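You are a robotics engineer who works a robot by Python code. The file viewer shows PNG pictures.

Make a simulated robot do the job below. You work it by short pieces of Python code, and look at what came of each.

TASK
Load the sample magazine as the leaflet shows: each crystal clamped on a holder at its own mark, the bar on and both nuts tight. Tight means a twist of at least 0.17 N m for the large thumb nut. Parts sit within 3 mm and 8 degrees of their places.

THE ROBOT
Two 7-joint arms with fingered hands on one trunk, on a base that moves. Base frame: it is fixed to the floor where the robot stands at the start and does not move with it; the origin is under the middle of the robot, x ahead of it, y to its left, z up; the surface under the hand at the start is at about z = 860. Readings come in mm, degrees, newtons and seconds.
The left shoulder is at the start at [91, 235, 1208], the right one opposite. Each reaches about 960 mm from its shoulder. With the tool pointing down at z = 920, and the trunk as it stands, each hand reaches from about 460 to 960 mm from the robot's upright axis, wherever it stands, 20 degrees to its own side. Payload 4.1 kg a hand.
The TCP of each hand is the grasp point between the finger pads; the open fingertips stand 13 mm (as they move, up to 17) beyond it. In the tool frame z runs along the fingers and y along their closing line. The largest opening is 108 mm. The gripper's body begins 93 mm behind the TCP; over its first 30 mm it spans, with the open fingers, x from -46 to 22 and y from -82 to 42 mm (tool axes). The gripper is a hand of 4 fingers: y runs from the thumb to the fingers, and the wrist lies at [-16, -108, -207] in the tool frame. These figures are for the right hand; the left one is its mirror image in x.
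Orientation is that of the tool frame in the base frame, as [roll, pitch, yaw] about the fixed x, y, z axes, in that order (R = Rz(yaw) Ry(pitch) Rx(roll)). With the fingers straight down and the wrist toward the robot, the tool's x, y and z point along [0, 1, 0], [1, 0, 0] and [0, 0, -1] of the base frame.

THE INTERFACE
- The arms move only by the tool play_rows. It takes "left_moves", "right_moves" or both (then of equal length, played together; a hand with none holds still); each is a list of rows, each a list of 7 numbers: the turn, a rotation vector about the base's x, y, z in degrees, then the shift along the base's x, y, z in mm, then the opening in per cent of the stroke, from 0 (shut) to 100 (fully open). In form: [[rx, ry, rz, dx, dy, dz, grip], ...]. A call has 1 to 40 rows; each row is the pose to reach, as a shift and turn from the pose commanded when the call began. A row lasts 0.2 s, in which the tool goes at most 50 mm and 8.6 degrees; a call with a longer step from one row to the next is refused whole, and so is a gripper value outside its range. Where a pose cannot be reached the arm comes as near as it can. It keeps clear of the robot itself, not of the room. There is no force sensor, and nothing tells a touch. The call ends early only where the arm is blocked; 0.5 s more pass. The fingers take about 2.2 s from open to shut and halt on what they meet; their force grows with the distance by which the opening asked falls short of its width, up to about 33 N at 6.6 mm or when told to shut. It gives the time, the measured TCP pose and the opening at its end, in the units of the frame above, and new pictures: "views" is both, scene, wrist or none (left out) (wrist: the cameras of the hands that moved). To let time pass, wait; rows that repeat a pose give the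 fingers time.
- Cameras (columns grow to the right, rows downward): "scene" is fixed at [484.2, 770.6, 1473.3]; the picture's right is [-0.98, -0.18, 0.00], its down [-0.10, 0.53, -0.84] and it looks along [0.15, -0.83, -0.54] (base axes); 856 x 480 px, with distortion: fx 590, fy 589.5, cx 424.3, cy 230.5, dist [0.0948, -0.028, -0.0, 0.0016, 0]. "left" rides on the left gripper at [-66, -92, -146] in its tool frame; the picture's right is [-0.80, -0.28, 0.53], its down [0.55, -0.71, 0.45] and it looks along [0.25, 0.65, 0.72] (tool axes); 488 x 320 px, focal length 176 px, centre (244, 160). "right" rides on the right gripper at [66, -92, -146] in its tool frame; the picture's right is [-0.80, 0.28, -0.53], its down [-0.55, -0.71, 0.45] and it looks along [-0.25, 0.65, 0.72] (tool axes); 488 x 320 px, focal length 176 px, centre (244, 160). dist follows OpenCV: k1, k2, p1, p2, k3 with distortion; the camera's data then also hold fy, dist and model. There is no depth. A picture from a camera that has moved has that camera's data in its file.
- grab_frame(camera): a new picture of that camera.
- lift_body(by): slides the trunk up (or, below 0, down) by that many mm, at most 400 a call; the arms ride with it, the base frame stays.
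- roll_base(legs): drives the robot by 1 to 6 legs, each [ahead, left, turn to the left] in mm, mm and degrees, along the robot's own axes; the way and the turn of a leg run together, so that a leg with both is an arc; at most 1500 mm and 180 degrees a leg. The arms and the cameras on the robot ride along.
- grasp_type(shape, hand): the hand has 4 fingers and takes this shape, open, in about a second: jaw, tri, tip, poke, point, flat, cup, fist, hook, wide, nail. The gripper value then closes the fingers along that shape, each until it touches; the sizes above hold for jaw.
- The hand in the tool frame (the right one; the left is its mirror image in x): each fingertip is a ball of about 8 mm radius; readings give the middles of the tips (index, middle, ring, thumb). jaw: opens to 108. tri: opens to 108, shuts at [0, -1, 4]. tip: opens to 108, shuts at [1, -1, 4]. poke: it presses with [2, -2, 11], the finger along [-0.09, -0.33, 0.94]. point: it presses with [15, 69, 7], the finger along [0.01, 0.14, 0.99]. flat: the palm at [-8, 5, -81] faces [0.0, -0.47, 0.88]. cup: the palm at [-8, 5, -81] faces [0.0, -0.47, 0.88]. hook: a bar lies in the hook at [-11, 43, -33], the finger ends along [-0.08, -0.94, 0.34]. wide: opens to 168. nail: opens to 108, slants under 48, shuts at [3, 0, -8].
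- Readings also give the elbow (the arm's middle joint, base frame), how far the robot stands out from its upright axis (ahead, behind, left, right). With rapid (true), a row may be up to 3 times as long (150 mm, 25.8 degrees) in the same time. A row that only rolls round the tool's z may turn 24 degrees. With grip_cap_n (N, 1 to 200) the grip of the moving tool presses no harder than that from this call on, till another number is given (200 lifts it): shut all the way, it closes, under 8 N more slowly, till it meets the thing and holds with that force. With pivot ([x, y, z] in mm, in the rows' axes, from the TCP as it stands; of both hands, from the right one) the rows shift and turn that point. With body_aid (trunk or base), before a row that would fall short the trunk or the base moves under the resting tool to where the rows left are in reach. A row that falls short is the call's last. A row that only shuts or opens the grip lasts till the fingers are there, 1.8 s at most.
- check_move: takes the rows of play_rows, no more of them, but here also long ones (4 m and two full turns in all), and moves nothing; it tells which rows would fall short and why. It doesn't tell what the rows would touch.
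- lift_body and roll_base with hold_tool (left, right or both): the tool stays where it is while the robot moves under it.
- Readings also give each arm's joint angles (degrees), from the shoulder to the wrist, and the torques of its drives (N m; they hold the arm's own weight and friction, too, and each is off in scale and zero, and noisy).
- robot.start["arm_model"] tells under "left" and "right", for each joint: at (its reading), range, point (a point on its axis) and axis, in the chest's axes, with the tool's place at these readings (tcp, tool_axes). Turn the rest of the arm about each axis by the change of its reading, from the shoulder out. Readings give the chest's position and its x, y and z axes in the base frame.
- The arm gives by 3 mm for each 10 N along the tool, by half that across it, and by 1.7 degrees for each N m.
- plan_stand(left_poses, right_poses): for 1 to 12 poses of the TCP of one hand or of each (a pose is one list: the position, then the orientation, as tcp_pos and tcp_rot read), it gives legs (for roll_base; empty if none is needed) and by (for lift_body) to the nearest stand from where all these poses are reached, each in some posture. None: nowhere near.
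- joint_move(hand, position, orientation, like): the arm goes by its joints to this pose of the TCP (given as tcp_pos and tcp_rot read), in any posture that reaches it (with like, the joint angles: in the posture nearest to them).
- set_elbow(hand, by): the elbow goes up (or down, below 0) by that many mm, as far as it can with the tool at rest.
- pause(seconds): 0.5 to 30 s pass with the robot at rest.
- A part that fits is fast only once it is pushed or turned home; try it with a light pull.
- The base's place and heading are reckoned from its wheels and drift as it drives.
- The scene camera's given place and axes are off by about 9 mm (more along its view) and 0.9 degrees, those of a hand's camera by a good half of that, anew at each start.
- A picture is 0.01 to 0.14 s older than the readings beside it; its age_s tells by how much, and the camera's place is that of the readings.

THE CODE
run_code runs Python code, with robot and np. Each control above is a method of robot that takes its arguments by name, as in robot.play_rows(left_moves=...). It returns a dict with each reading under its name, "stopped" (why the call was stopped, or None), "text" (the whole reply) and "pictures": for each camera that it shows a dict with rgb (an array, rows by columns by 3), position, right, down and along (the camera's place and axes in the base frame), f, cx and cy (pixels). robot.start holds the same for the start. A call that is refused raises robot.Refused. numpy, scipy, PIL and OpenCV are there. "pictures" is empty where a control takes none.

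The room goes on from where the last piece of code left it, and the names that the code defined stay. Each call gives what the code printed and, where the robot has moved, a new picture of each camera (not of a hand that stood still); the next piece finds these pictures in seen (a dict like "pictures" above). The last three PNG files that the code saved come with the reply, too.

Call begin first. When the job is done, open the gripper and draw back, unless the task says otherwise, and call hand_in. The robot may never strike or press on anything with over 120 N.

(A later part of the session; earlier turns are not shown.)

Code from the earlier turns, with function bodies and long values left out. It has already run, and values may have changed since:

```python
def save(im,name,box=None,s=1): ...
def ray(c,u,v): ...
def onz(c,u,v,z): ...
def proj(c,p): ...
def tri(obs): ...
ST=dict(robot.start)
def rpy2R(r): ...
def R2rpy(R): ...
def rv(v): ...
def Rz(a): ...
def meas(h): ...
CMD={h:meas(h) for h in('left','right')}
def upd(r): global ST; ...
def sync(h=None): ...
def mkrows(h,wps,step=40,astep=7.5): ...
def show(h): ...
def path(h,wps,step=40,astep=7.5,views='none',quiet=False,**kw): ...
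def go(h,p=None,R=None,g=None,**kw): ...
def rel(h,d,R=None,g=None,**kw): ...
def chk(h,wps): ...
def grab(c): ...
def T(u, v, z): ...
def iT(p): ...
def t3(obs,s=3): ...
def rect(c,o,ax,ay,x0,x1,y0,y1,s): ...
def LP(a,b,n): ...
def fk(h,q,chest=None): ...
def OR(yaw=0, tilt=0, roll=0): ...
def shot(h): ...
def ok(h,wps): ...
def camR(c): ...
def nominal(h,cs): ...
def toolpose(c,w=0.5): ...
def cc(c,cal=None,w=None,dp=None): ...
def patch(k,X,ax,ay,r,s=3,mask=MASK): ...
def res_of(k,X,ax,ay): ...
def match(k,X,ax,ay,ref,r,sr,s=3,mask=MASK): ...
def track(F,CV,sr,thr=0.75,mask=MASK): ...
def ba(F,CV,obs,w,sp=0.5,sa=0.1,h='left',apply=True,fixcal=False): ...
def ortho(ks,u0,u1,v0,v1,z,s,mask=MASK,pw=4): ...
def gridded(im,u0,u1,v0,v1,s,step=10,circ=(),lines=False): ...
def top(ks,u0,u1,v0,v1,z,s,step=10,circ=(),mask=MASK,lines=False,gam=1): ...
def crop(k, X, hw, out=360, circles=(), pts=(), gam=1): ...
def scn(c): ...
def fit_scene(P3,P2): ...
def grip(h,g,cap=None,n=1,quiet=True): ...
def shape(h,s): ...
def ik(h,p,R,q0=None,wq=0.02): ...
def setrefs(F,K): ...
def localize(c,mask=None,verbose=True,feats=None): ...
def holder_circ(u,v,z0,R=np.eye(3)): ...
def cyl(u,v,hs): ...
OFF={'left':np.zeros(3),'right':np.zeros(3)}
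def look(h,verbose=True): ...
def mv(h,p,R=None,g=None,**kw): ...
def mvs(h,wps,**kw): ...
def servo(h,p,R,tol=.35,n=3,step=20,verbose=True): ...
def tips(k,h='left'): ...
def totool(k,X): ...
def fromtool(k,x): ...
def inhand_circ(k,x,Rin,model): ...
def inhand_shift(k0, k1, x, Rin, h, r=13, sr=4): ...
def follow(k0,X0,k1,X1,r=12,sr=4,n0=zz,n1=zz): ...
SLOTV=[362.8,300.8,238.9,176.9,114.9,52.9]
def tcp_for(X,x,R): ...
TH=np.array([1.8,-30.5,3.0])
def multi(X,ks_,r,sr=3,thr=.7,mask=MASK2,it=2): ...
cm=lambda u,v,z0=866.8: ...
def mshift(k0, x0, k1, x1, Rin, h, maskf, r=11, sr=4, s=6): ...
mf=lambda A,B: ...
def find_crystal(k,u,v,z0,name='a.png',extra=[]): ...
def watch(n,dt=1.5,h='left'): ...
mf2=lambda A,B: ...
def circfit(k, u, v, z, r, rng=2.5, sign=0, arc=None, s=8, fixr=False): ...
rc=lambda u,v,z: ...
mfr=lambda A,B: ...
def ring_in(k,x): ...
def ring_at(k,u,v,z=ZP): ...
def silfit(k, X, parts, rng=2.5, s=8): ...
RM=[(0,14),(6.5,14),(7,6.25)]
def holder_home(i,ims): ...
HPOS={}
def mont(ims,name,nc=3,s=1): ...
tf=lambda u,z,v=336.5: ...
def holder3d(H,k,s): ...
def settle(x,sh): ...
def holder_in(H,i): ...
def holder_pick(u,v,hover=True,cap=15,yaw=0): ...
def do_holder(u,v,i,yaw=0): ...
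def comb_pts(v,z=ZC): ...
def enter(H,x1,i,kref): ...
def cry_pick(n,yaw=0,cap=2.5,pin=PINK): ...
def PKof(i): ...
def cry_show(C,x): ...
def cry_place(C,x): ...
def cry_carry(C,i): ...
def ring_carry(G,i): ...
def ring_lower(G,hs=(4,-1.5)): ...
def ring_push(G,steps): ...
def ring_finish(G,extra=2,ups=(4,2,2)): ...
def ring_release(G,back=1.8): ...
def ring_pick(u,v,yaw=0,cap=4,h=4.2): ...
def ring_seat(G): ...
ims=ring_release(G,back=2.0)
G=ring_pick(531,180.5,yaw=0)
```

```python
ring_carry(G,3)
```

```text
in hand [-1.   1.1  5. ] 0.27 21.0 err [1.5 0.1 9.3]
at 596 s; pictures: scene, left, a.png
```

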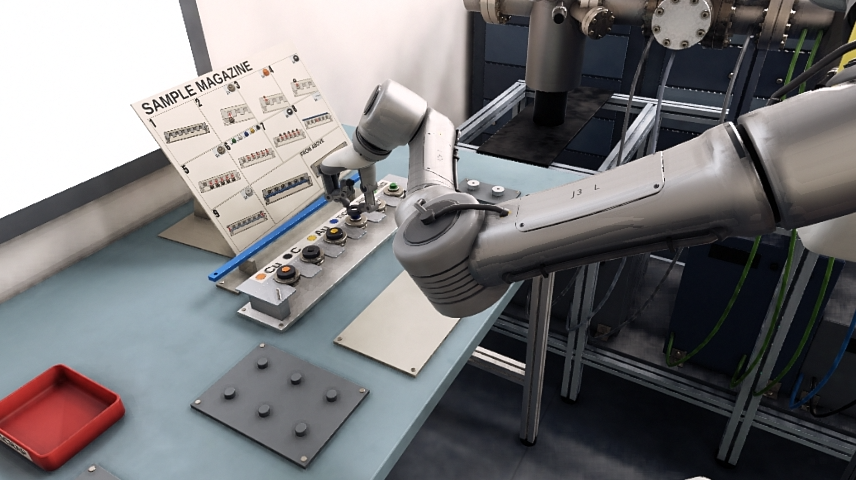

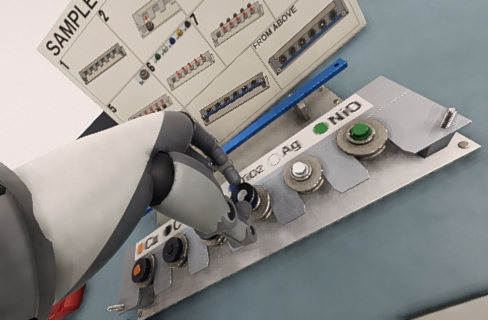

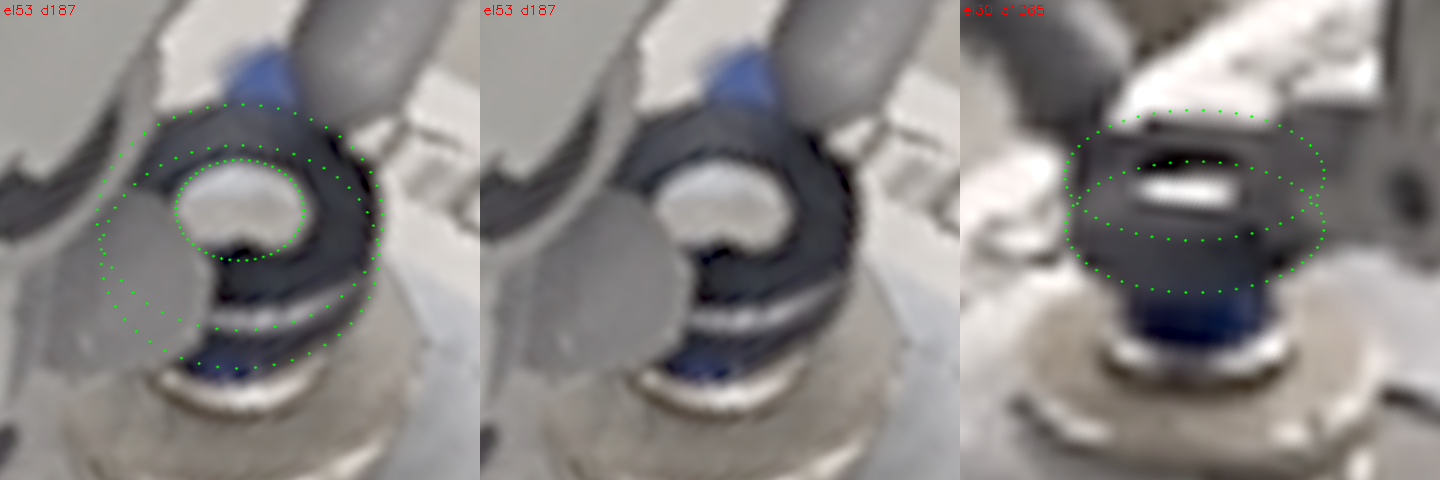

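```python
G['x']=np.array([-1.25,.7,5.0]); ring_seat(G)
```

```text
5 cmd z 924.79 tcp z 925.38 base [-0.2 -0.3  5.1] off [ 0.6 -2.2  0.6] 21.1
2 cmd z 921.71 tcp z 922.56 base [0.2 0.5 2.2] off [ 0.8 -1.7  0.8] 21.1
-1.5 cmd z 917.96 tcp z 918.47 base [-0.5  0.1 -1.8] off [ 0.3 -1.6  0.5] 20.0
push cmd z 915.96 tcp z 917.18 base [-0.9  0.2 -3.1] off [-0.2 -1.5  1.2] 20.0
push cmd z 913.96 tcp z 915.64 base [-0.7  0.1 -4.7] off [ 0.1 -1.6  1.7] 20.0
push cmd z 911.96 tcp z 915.03 base [-0.8  0.3 -5.3] off [-0.  -1.4  3.1] 21.3
push cmd z 910.92 tcp z 915.05 base [-0.8  0.1 -5.2] off [-0.  -1.6  4.1] 21.0
end cmd z 910.92 tcp z 915.04 base [-0.8  0.1 -5.3] off [-0.  -1.6  4.1] 21.0
up cmd z 915.32 tcp z 915.85 base [-0.5  0.3 -4.5] off [ 0.3 -1.4  0.5] 19.1
pull cmd z 917.12 tcp z 919.04 base [-0.3  0.1 -1.3] off [ 0.4 -1.6  1.9] 0.8
held back -1.1950039172003244
at 605 s; pictures: scene, left, a.png
```

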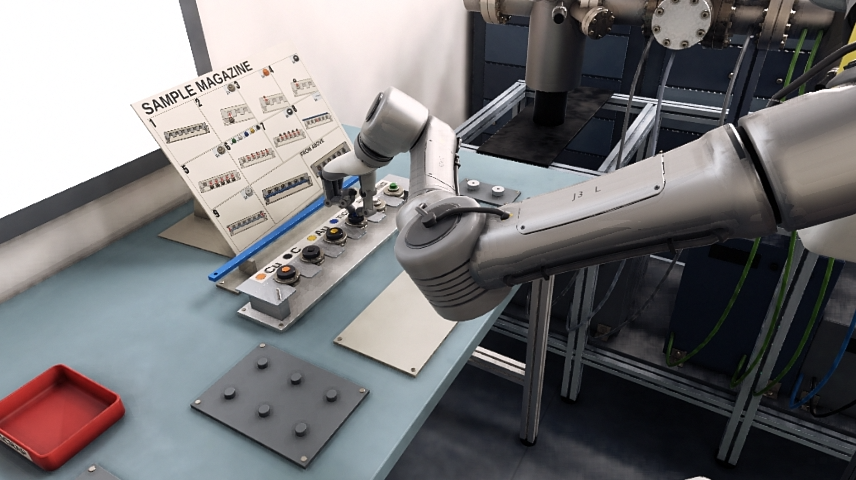

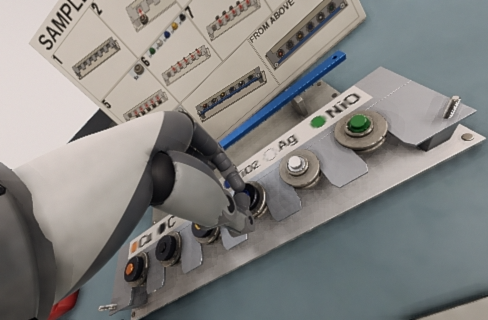

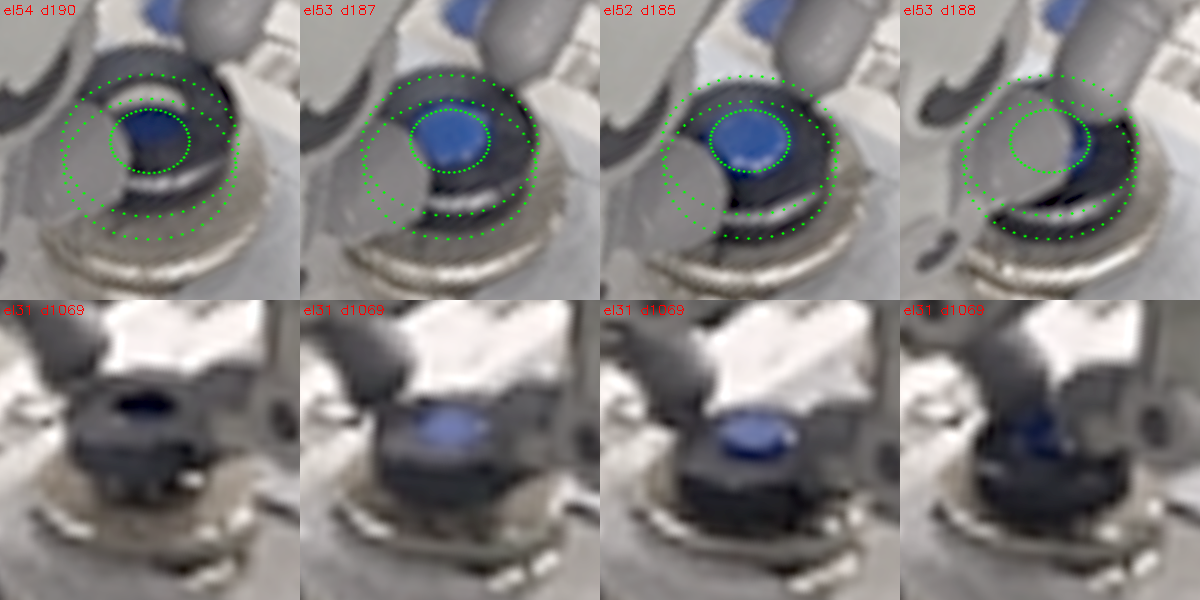

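```python
ims=ring_release(G,back=0)
G=ring_pick(543,105,yaw=0)
mont(ims+G['ims'],'a.png',3)
```

```text
ring [543.07, 104.53, 14.2, 0.06] [543.0, 104.55, 14.2, 0.05]
[543.  104.5 867. ]
ring [543.11, 104.76, 14.2, 0.08] [543.19, 104.77, 14.2, 0.04]
 rel [-1.4 -0.1  4. ] 0.17 [543.4 104.5 867. ]
grip 0 21.2 [[-2.0, 18.0, -8.1], [8.9, -3.4, -57.1], [27.0, -7.2, -67.1], [0.0, -19.9, -8.7]]
in hand [-1.3 -0.3  4.5] 0.25 21.1
at 615 s; pictures: scene, left, a.png
```

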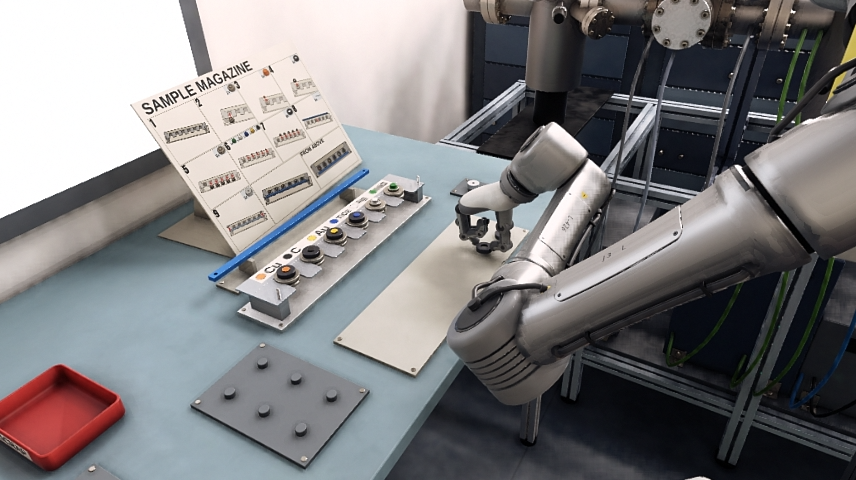

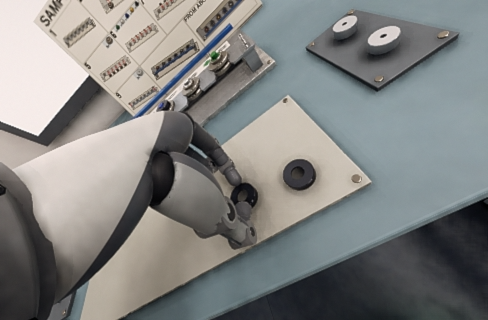

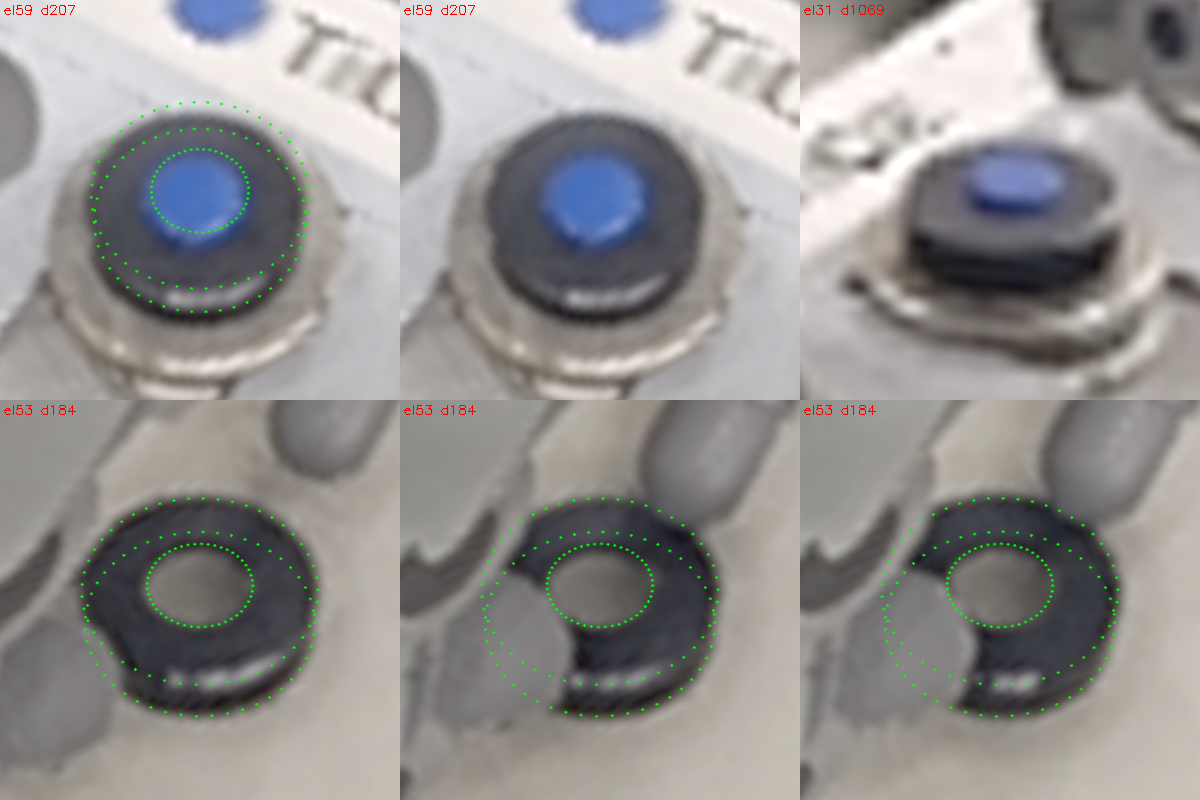

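```python
ring_carry(G,4)
```

```text
in hand [-0.8 -0.1  4.5] 0.23 18.7 err [ 1.8  1.  11.6]
at 618 s; pictures: scene, left, a.png
```

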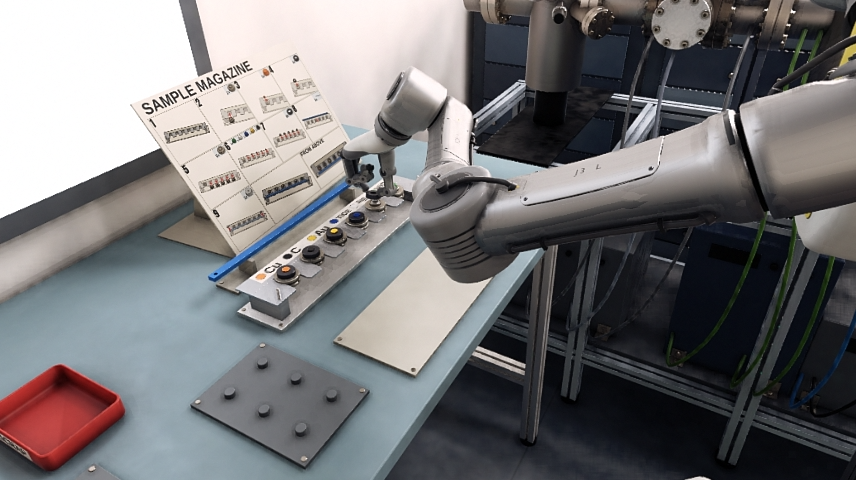

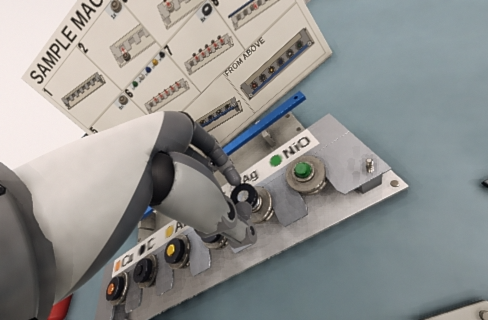

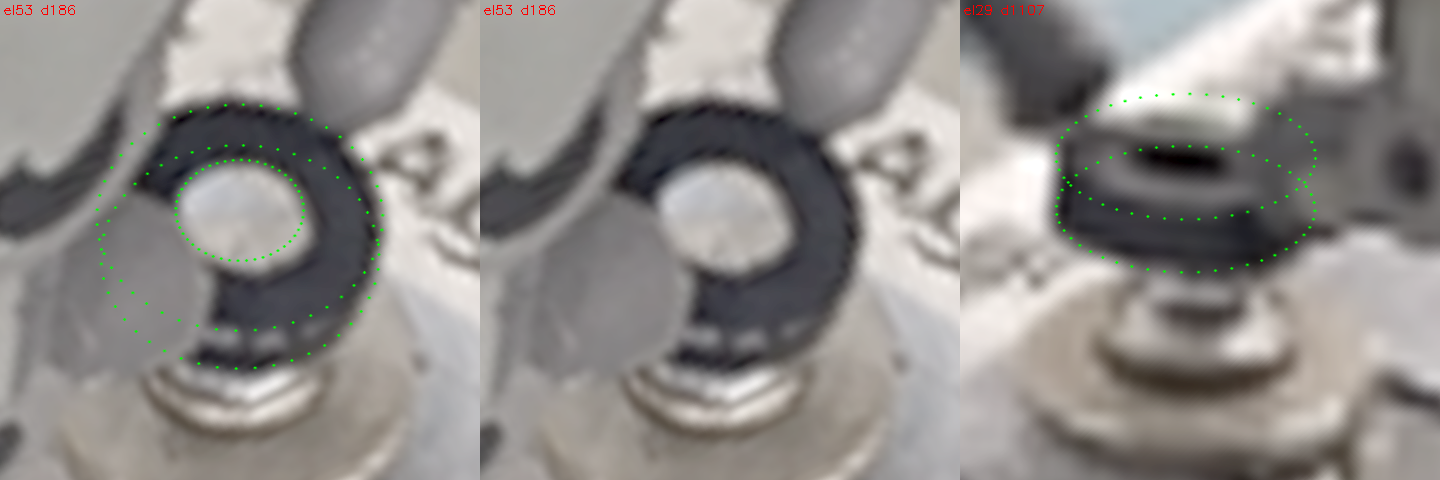

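```python
G['x']=np.array([-1.1,.0,4.9]); ring_seat(G)
```

```text
5 cmd z 923.62 tcp z 924.64 base [-0.4  0.2  4.4] off [ 0.6 -1.4  1. ] 18.7
2 cmd z 921.18 tcp z 923.04 base [0.  0.4 2.8] off [ 0.6 -1.1  1.9] 18.7
-1.5 cmd z 916.84 tcp z 918.0 base [-1.  -0.2 -2.2] off [-0.3 -1.3  1.2] 18.8
push cmd z 914.84 tcp z 916.62 base [-0.9 -0.  -3.6] off [-0.3 -1.1  1.8] 18.8
push cmd z 912.84 tcp z 916.08 base [-0.8 -0.1 -4.1] off [-0.2 -1.2  3.2] 18.6
push cmd z 911.24 tcp z 915.5 base [-0.7 -0.  -4.7] off [-0.1 -1.1  4.3] 20.8
push cmd z 910.66 tcp z 915.51 base [-0.4  0.1 -4.7] off [ 0.2 -0.9  4.9] 20.9
end cmd z 910.66 tcp z 915.5 base [-0.4  0.1 -4.7] off [ 0.2 -0.9  4.8] 20.9
up cmd z 915.06 tcp z 916.36 base [-0.6 -0.  -3.8] off [ 0.1 -1.1  1.3] 19.5
pull cmd z 916.86 tcp z 917.03 base [-1.1 -0.1 -3.2] off [-0.5 -1.2  0.2] 19.3
held back 1.2775975852197803
at 624 s; pictures: scene, left, a.png
```

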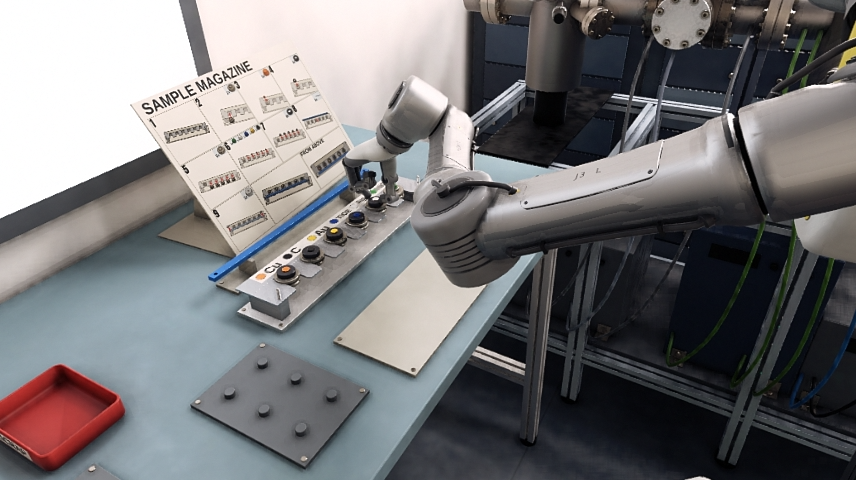

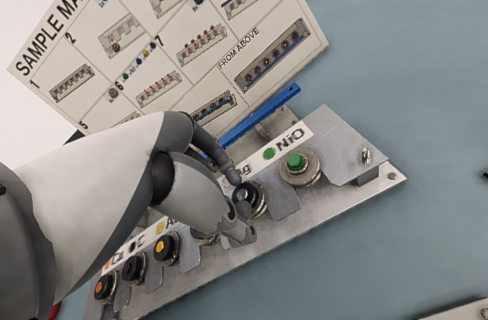

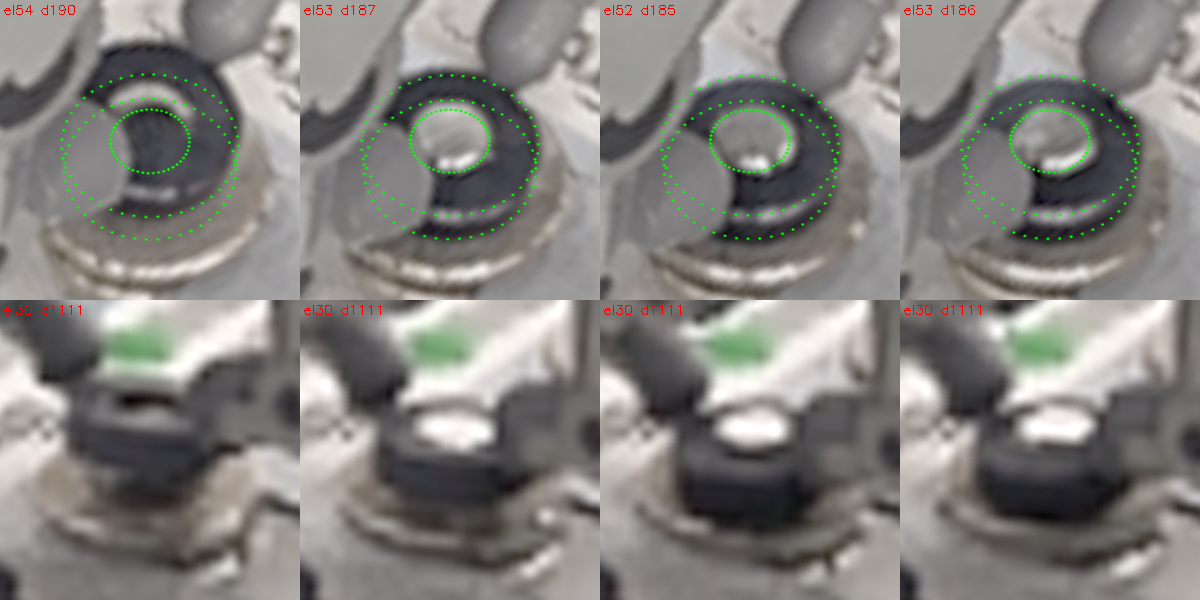

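```python
ims=ring_release(G,back=1.8)
G=ring_pick(534,45,yaw=0)
mont(ims+G['ims'],'a.png',3)
```

```text
ring [533.21, 45.13, 14.2, 0.07] [533.29, 45.15, 14.2, 0.05]
[533.2  45.1 867. ]
ring [533.31, 45.15, 14.2, 0.07] [533.43, 45.2, 14.2, 0.08]
 rel [-0.9 -0.3  4. ] 0.13 [533.7  45.4 867. ]
grip 0 21.6 [[-1.8, 17.7, -8.5], [9.0, -2.6, -59.5], [27.0, -5.8, -66.7], [-0.3, -19.3, -9.5]]
in hand [-1.1 -0.2  4.5] 0.17 21.4
at 634 s; pictures: scene, left, a.png
```

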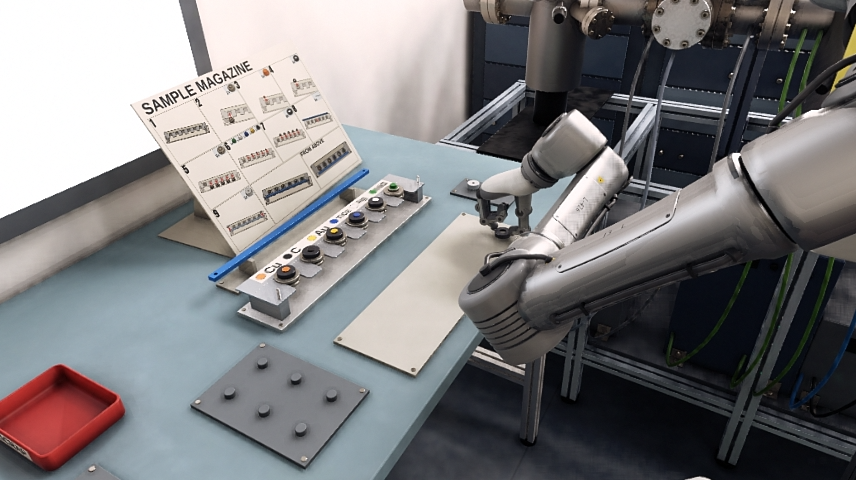

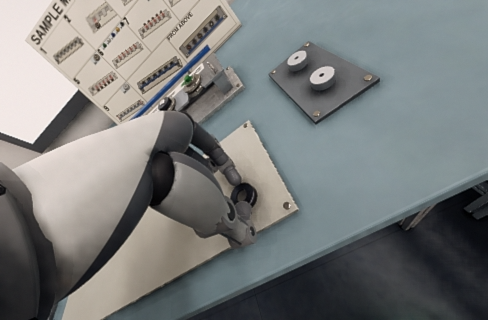

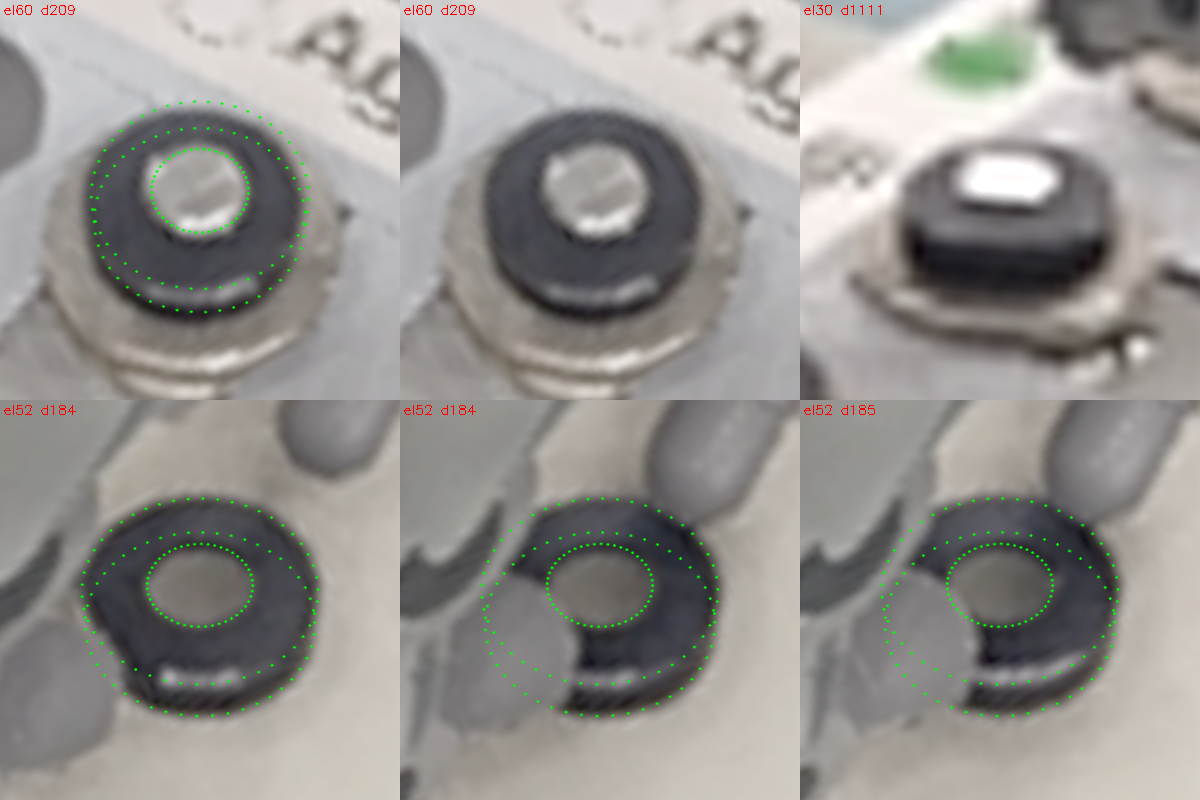

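```python
ring_carry(G,5)
```

```text
in hand [-1.4 -0.4  4.5] 0.19 19.4 err [ 0.3  0.6 10.9]
at 638 s; pictures: scene, left, a.png
```

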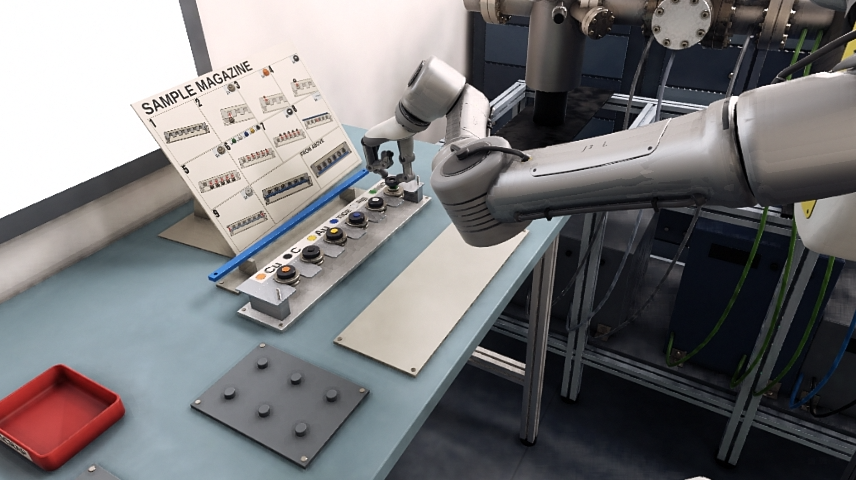

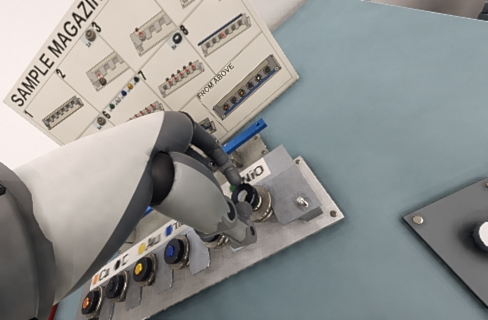

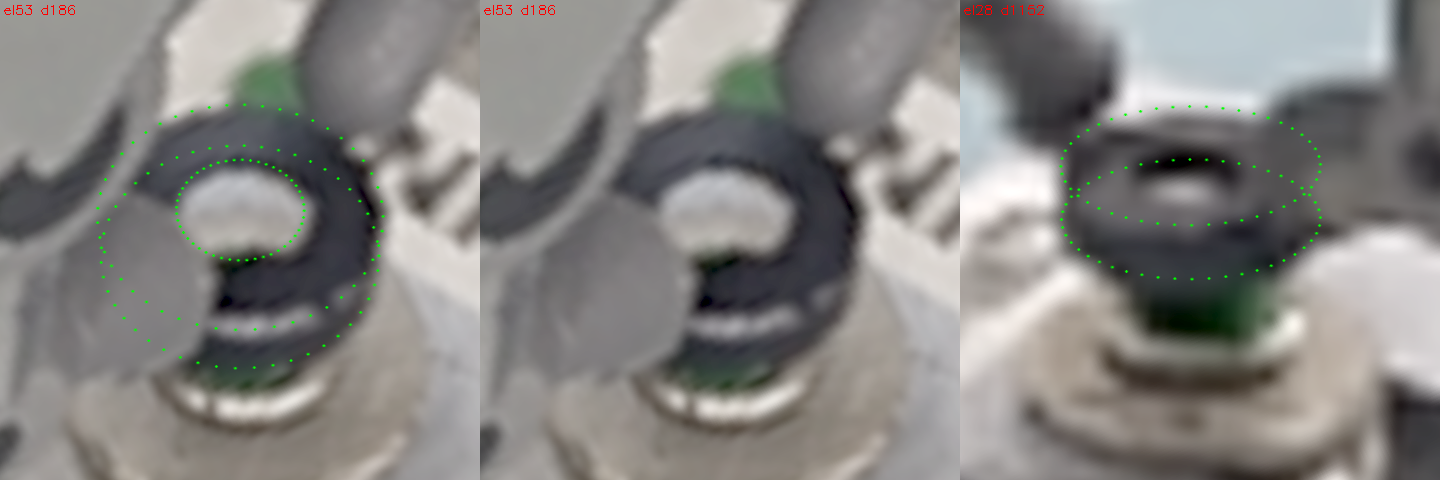

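```python
G['x']=np.array([-1.3,-.3,5.0]); ring_seat(G)
```

```text
5 cmd z 923.52 tcp z 924.95 base [ 0.1 -1.1  4.7] off [ 0.  -1.9  1.4] 19.2
2 cmd z 920.87 tcp z 922.46 base [-0.   0.1  2.2] off [ 0.  -1.8  1.6] 18.7
-1.5 cmd z 917.21 tcp z 919.26 base [-0.1 -0.3 -1. ] off [-0.1 -2.1  2.1] 19.8
push cmd z 915.21 tcp z 917.15 base [ 0.   0.3 -3.1] off [ 0.  -1.5  1.9] 19.9
push cmd z 913.21 tcp z 915.67 base [-0.2  0.3 -4.6] off [-0.2 -1.6  2.5] 19.9
push cmd z 911.21 tcp z 915.42 base [ 0.2  0.4 -4.9] off [ 0.2 -1.4  4.2] 20.1
push cmd z 910.5 tcp z 915.17 base [ 0.3  0.2 -5.1] off [ 0.2 -1.6  4.7] 21.0
end cmd z 910.5 tcp z 915.19 base [ 0.2  0.2 -5.1] off [ 0.2 -1.6  4.7] 21.0
up cmd z 914.67 tcp z 915.6 base [ 0.3  0.2 -4.7] off [ 0.3 -1.6  0.9] 20.0
pull cmd z 916.47 tcp z 917.01 base [ 0.6  0.6 -3.3] off [ 0.6 -1.2  0.5] 18.9
held back 0.9796155980417893
at 644 s; pictures: scene, left, a.png
```

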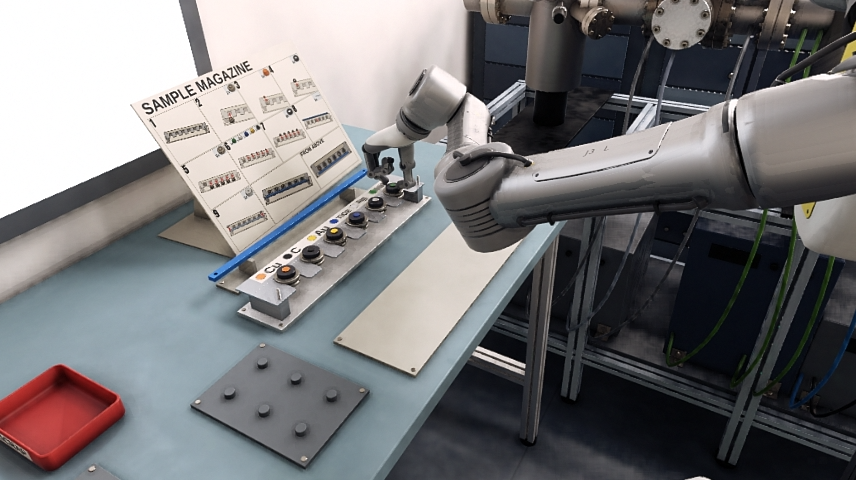

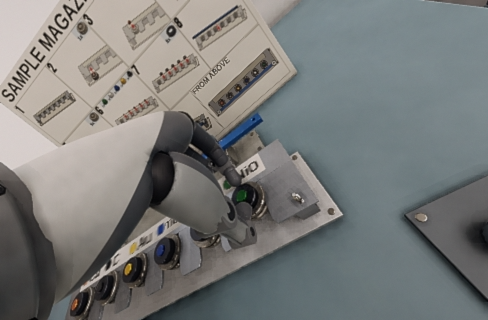

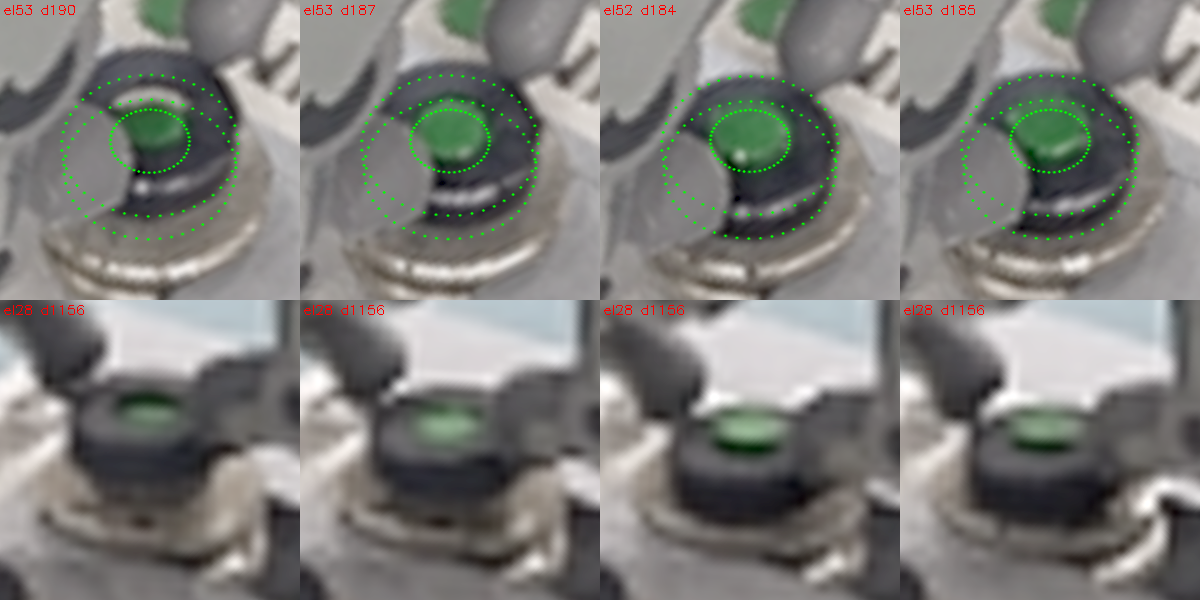

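```python
ims=ring_release(G,back=1.8)
mont(ims,'b.png',3)
KS={}
R0=OR(0)
for i in (5,4,3,2,1,0):
    q=iT(HPOS[i]); mv('left',T(766,q[1]+25,950),R0,step=35); KS[i]=look('left',False)
RP2=[(6.5,14,-80,80,1),(0.3,14,110,250,1)]
ims=[]
for i in range(6):
    Y,e=silfit(KS[i],PKof(i)-[0,0,4.5],RP2); print(i,iT(Y).round(2),round(e,2),iT(Y-HPOS[i]))
    ims.append(crop(KS[i],PKof(i)-[0,0,3],30,400,[(Y+[0,0,h],r) for h,r in RM[:2]],gam=.6))
mont(ims,'a.png',3)
```

```text
0 [764.2 362.1 910.8] 0.22 [-0.1 -0.2 16. ]
1 [765.  300.5 910.8] 0.18 [ 0.  -0.5 16. ]
2 [764.9 237.9 910.8] 0.28 [ 0.2 -0.  16. ]
3 [762.8 176.  910.8] 0.2 [-2.  -0.5 16. ]
4 [762.7 115.2 910.8] 0.28 [-1.7  0.1 16. ]
5 [764.5  53.1 910.8] 0.27 [ 0.1  0.7 16. ]
at 654 s; pictures: scene, left, b.png, a.png
```

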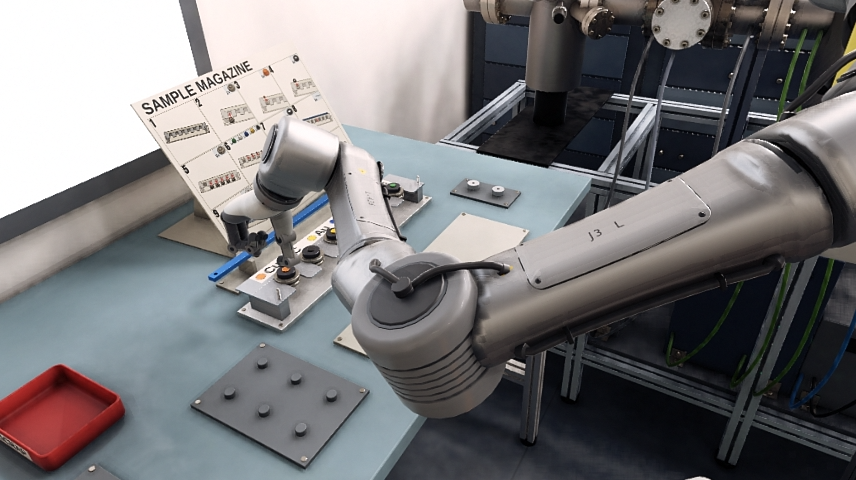

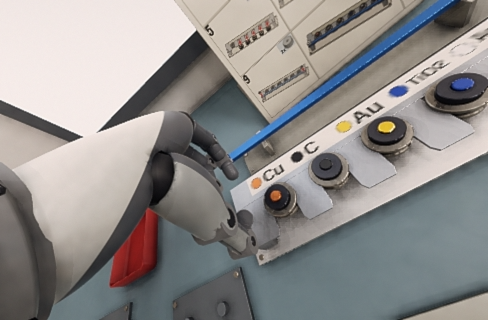

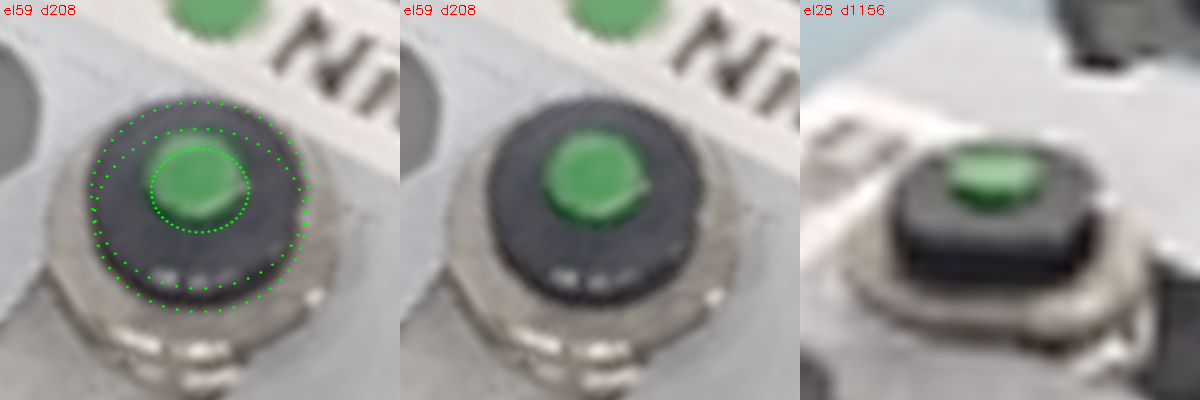

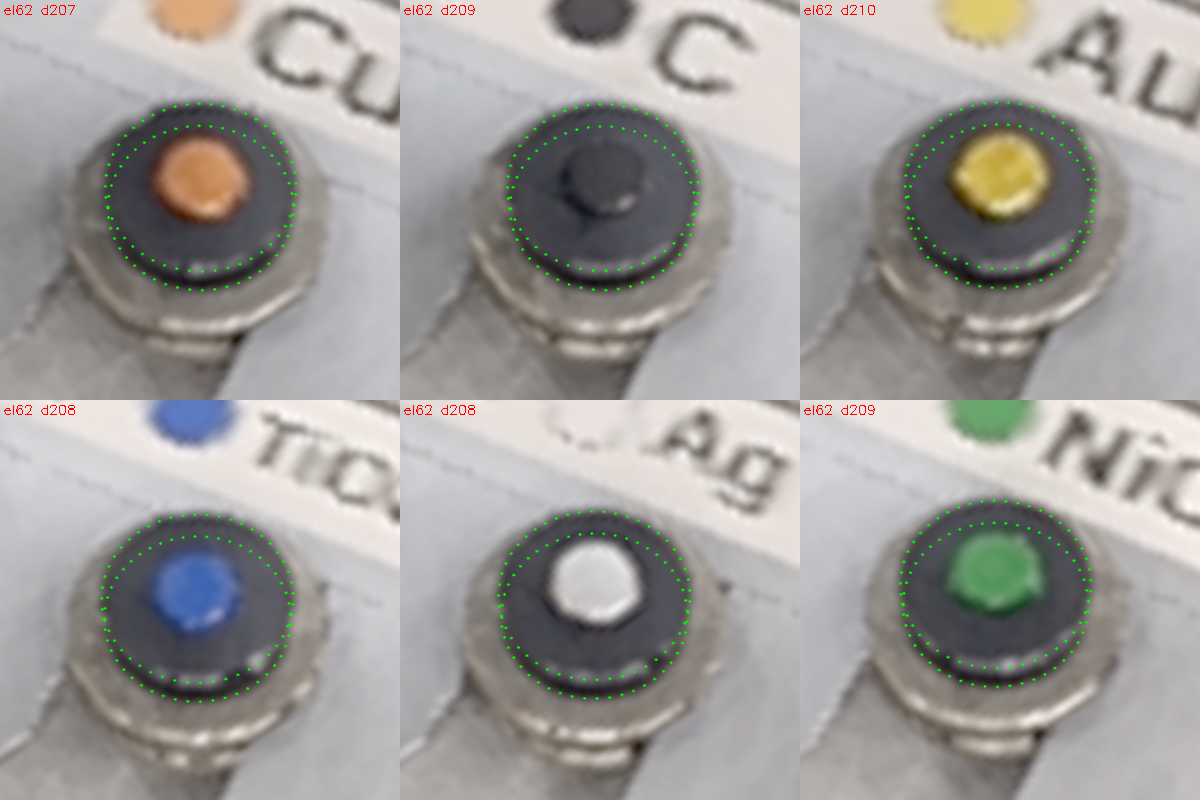

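```python
print(SLOTV)
mv('left',T(750,300,975),R0,step=30)
shape('left','tip'); grip('left',41,cap=15,n=2,quiet=False)
def nudge(i,ims,uend=739.3):
    v=SLOTV[i]; Rp=OR(0,12)
    mv('left',tcp_for(T(731,v,945),TH,Rp),Rp,astep=5,step=35); k=look('left',False)
    k=servo('left',tcp_for(T(731,v,918),TH,Rp),Rp,n=1,step=12)
    k=servo('left',tcp_for(T(732,v,908.3),TH,Rp),Rp,n=1,step=5)
    k=servo('left',tcp_for(T(uend,v,908.3),TH,Rp),Rp,n=1,step=3)
    mvs('left',[(tcp_for(T(733,v,909),TH,Rp),Rp,None,5),(tcp_for(T(731,v,945),TH,Rp),Rp,None,15),(T(766,v+25,955),OR())])
    k=look('left',False); Y,e=silfit(k,PKof(i)-[0,0,4.5],RP2); print('seated at',iT(Y),round(e,2))
    ims.append(crop(k,PKof(i)-[0,0,3],30,400,[(Y+[0,0,h],r) for h,r in RM[:2]],gam=.6)); return k
ims=[]
KS[3]=nudge(3,ims); KS[4]=nudge(4,ims)
mont(ims,'a.png',2)
```

```text
[362.8, 300.8, 238.9, 176.9, 114.9, 52.9]
grip 41 42.6 [[-0.5, 28.5, 4.7], [8.2, -4.7, -51.3], [27.2, -7.4, -60.7], [2.9, -30.2, 3.2]]
 servo err [0.83, -0.51, 0.25] ang [-0.26, -0.15, -0.24] nf 22
 servo err [-0.06, -0.54, 0.66] ang [-0.27, -0.1, 0.16] nf 19
 servo err [-0.2, 0.42, -0.41] ang [0.33, 0.06, 0.18] nf 19
seated at [764.7 176.1 910.8] 0.17
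 servo err [0.88, -0.74, -0.23] ang [0.36, 0.06, 0.1] nf 21
 servo err [-0.65, 0.2, 0.52] ang [-0.04, 0.06, 0.07] nf 21
 servo err [-0.72, 0.79, 0.38] ang [-0.08, 0.03, 0.07] nf 21
seated at [764.6 115.1 910.8] 0.2
at 670 s; pictures: scene, left, a.png
```

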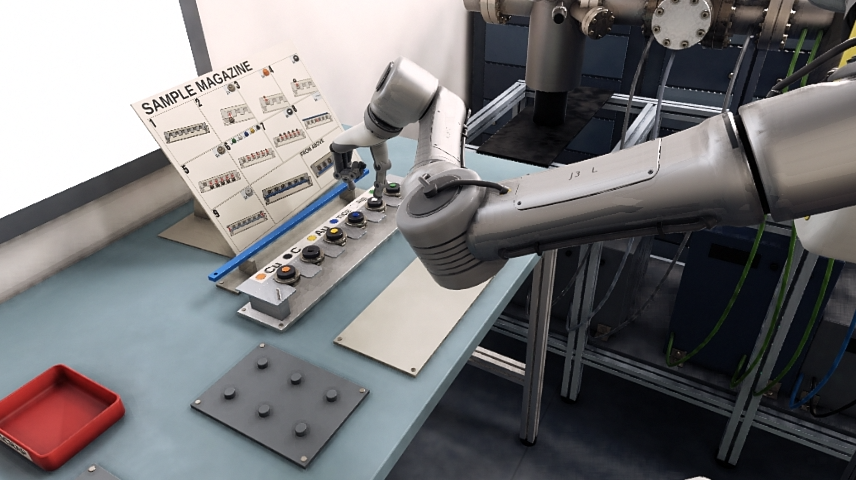

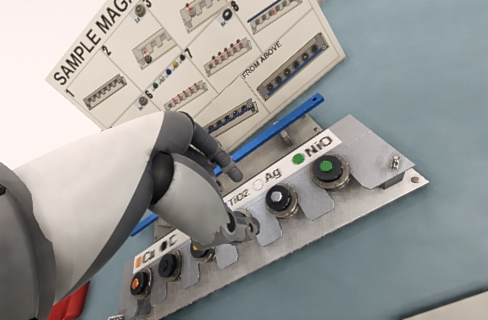

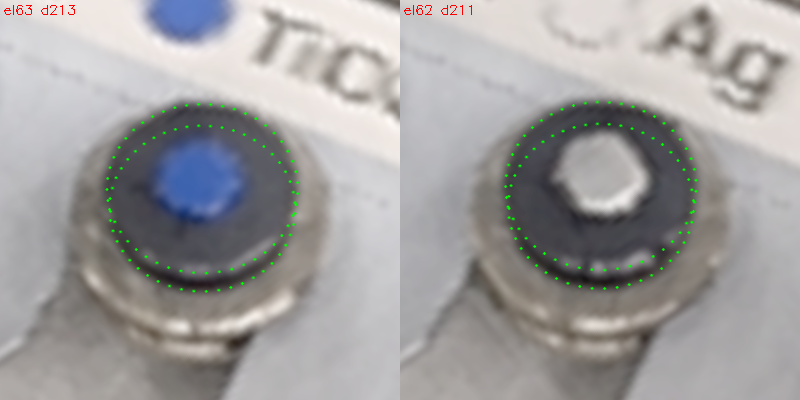

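```python
SV=[]
def vis(u,v,z,R=None,lst=SV):
    R=OR(0) if R is None else R
    if not ok('left',[(T(u,v,z),R)]): return None
    mv('left',T(u,v,z),R,step=40); k=look('left',False); lst.append(k); print(len(lst)-1,iT(k['tp']),k['raw']['nf']); return k
for p in [(780,60,945),(740,90,945),(690,50,935),(720,130,945),(830,110,955),(850,230,955),(850,330,955),(860,440,950),(870,490,945),(800,480,945),(740,500,940),(700,450,940)]: vis(*p)
S_R=T(737,5.5,914); S_L=T(737.5,409.5,914)
mont([crop(k,S_R,18,320,pts=[S_R+[0,0,10],S_R-[0,0,9]]) for k in SV[:4]]+[crop(k,S_L,18,320,pts=[S_L+[0,0,10],S_L-[0,0,9]]) for k in SV[8:12]],'a.png',4)
B_R=T(871,7,905); B_L=T(871,412,905)
mont([crop(SV[j],B_R,30,320,pts=[B_R]) for j in (0,1,4,5)]+[crop(SV[j],B_L,30,320,pts=[B_L]) for j in (7,8,9,10)],'b.png',4)
```

```text
0 [779.9  58.5 946.5] 20
1 [739.4  91.3 944.9] 24
2 [689.8  48.8 933.9] 22
3 [719.6 129.4 946. ] 18
4 [830.6 111.5 953.8] 22
5 [850.6 231.  955.6] 21
6 [850.3 329.1 955.3] 14
7 [860.2 441.2 948.9] 8
8 [869.1 488.5 945.2] 4
9 [799.8 480.5 945.4] 6
10 [739.5 499.8 940.9] 9
11 [700.4 450.6 940.4] 11
at 684 s; pictures: scene, left, a.png, b.png
```

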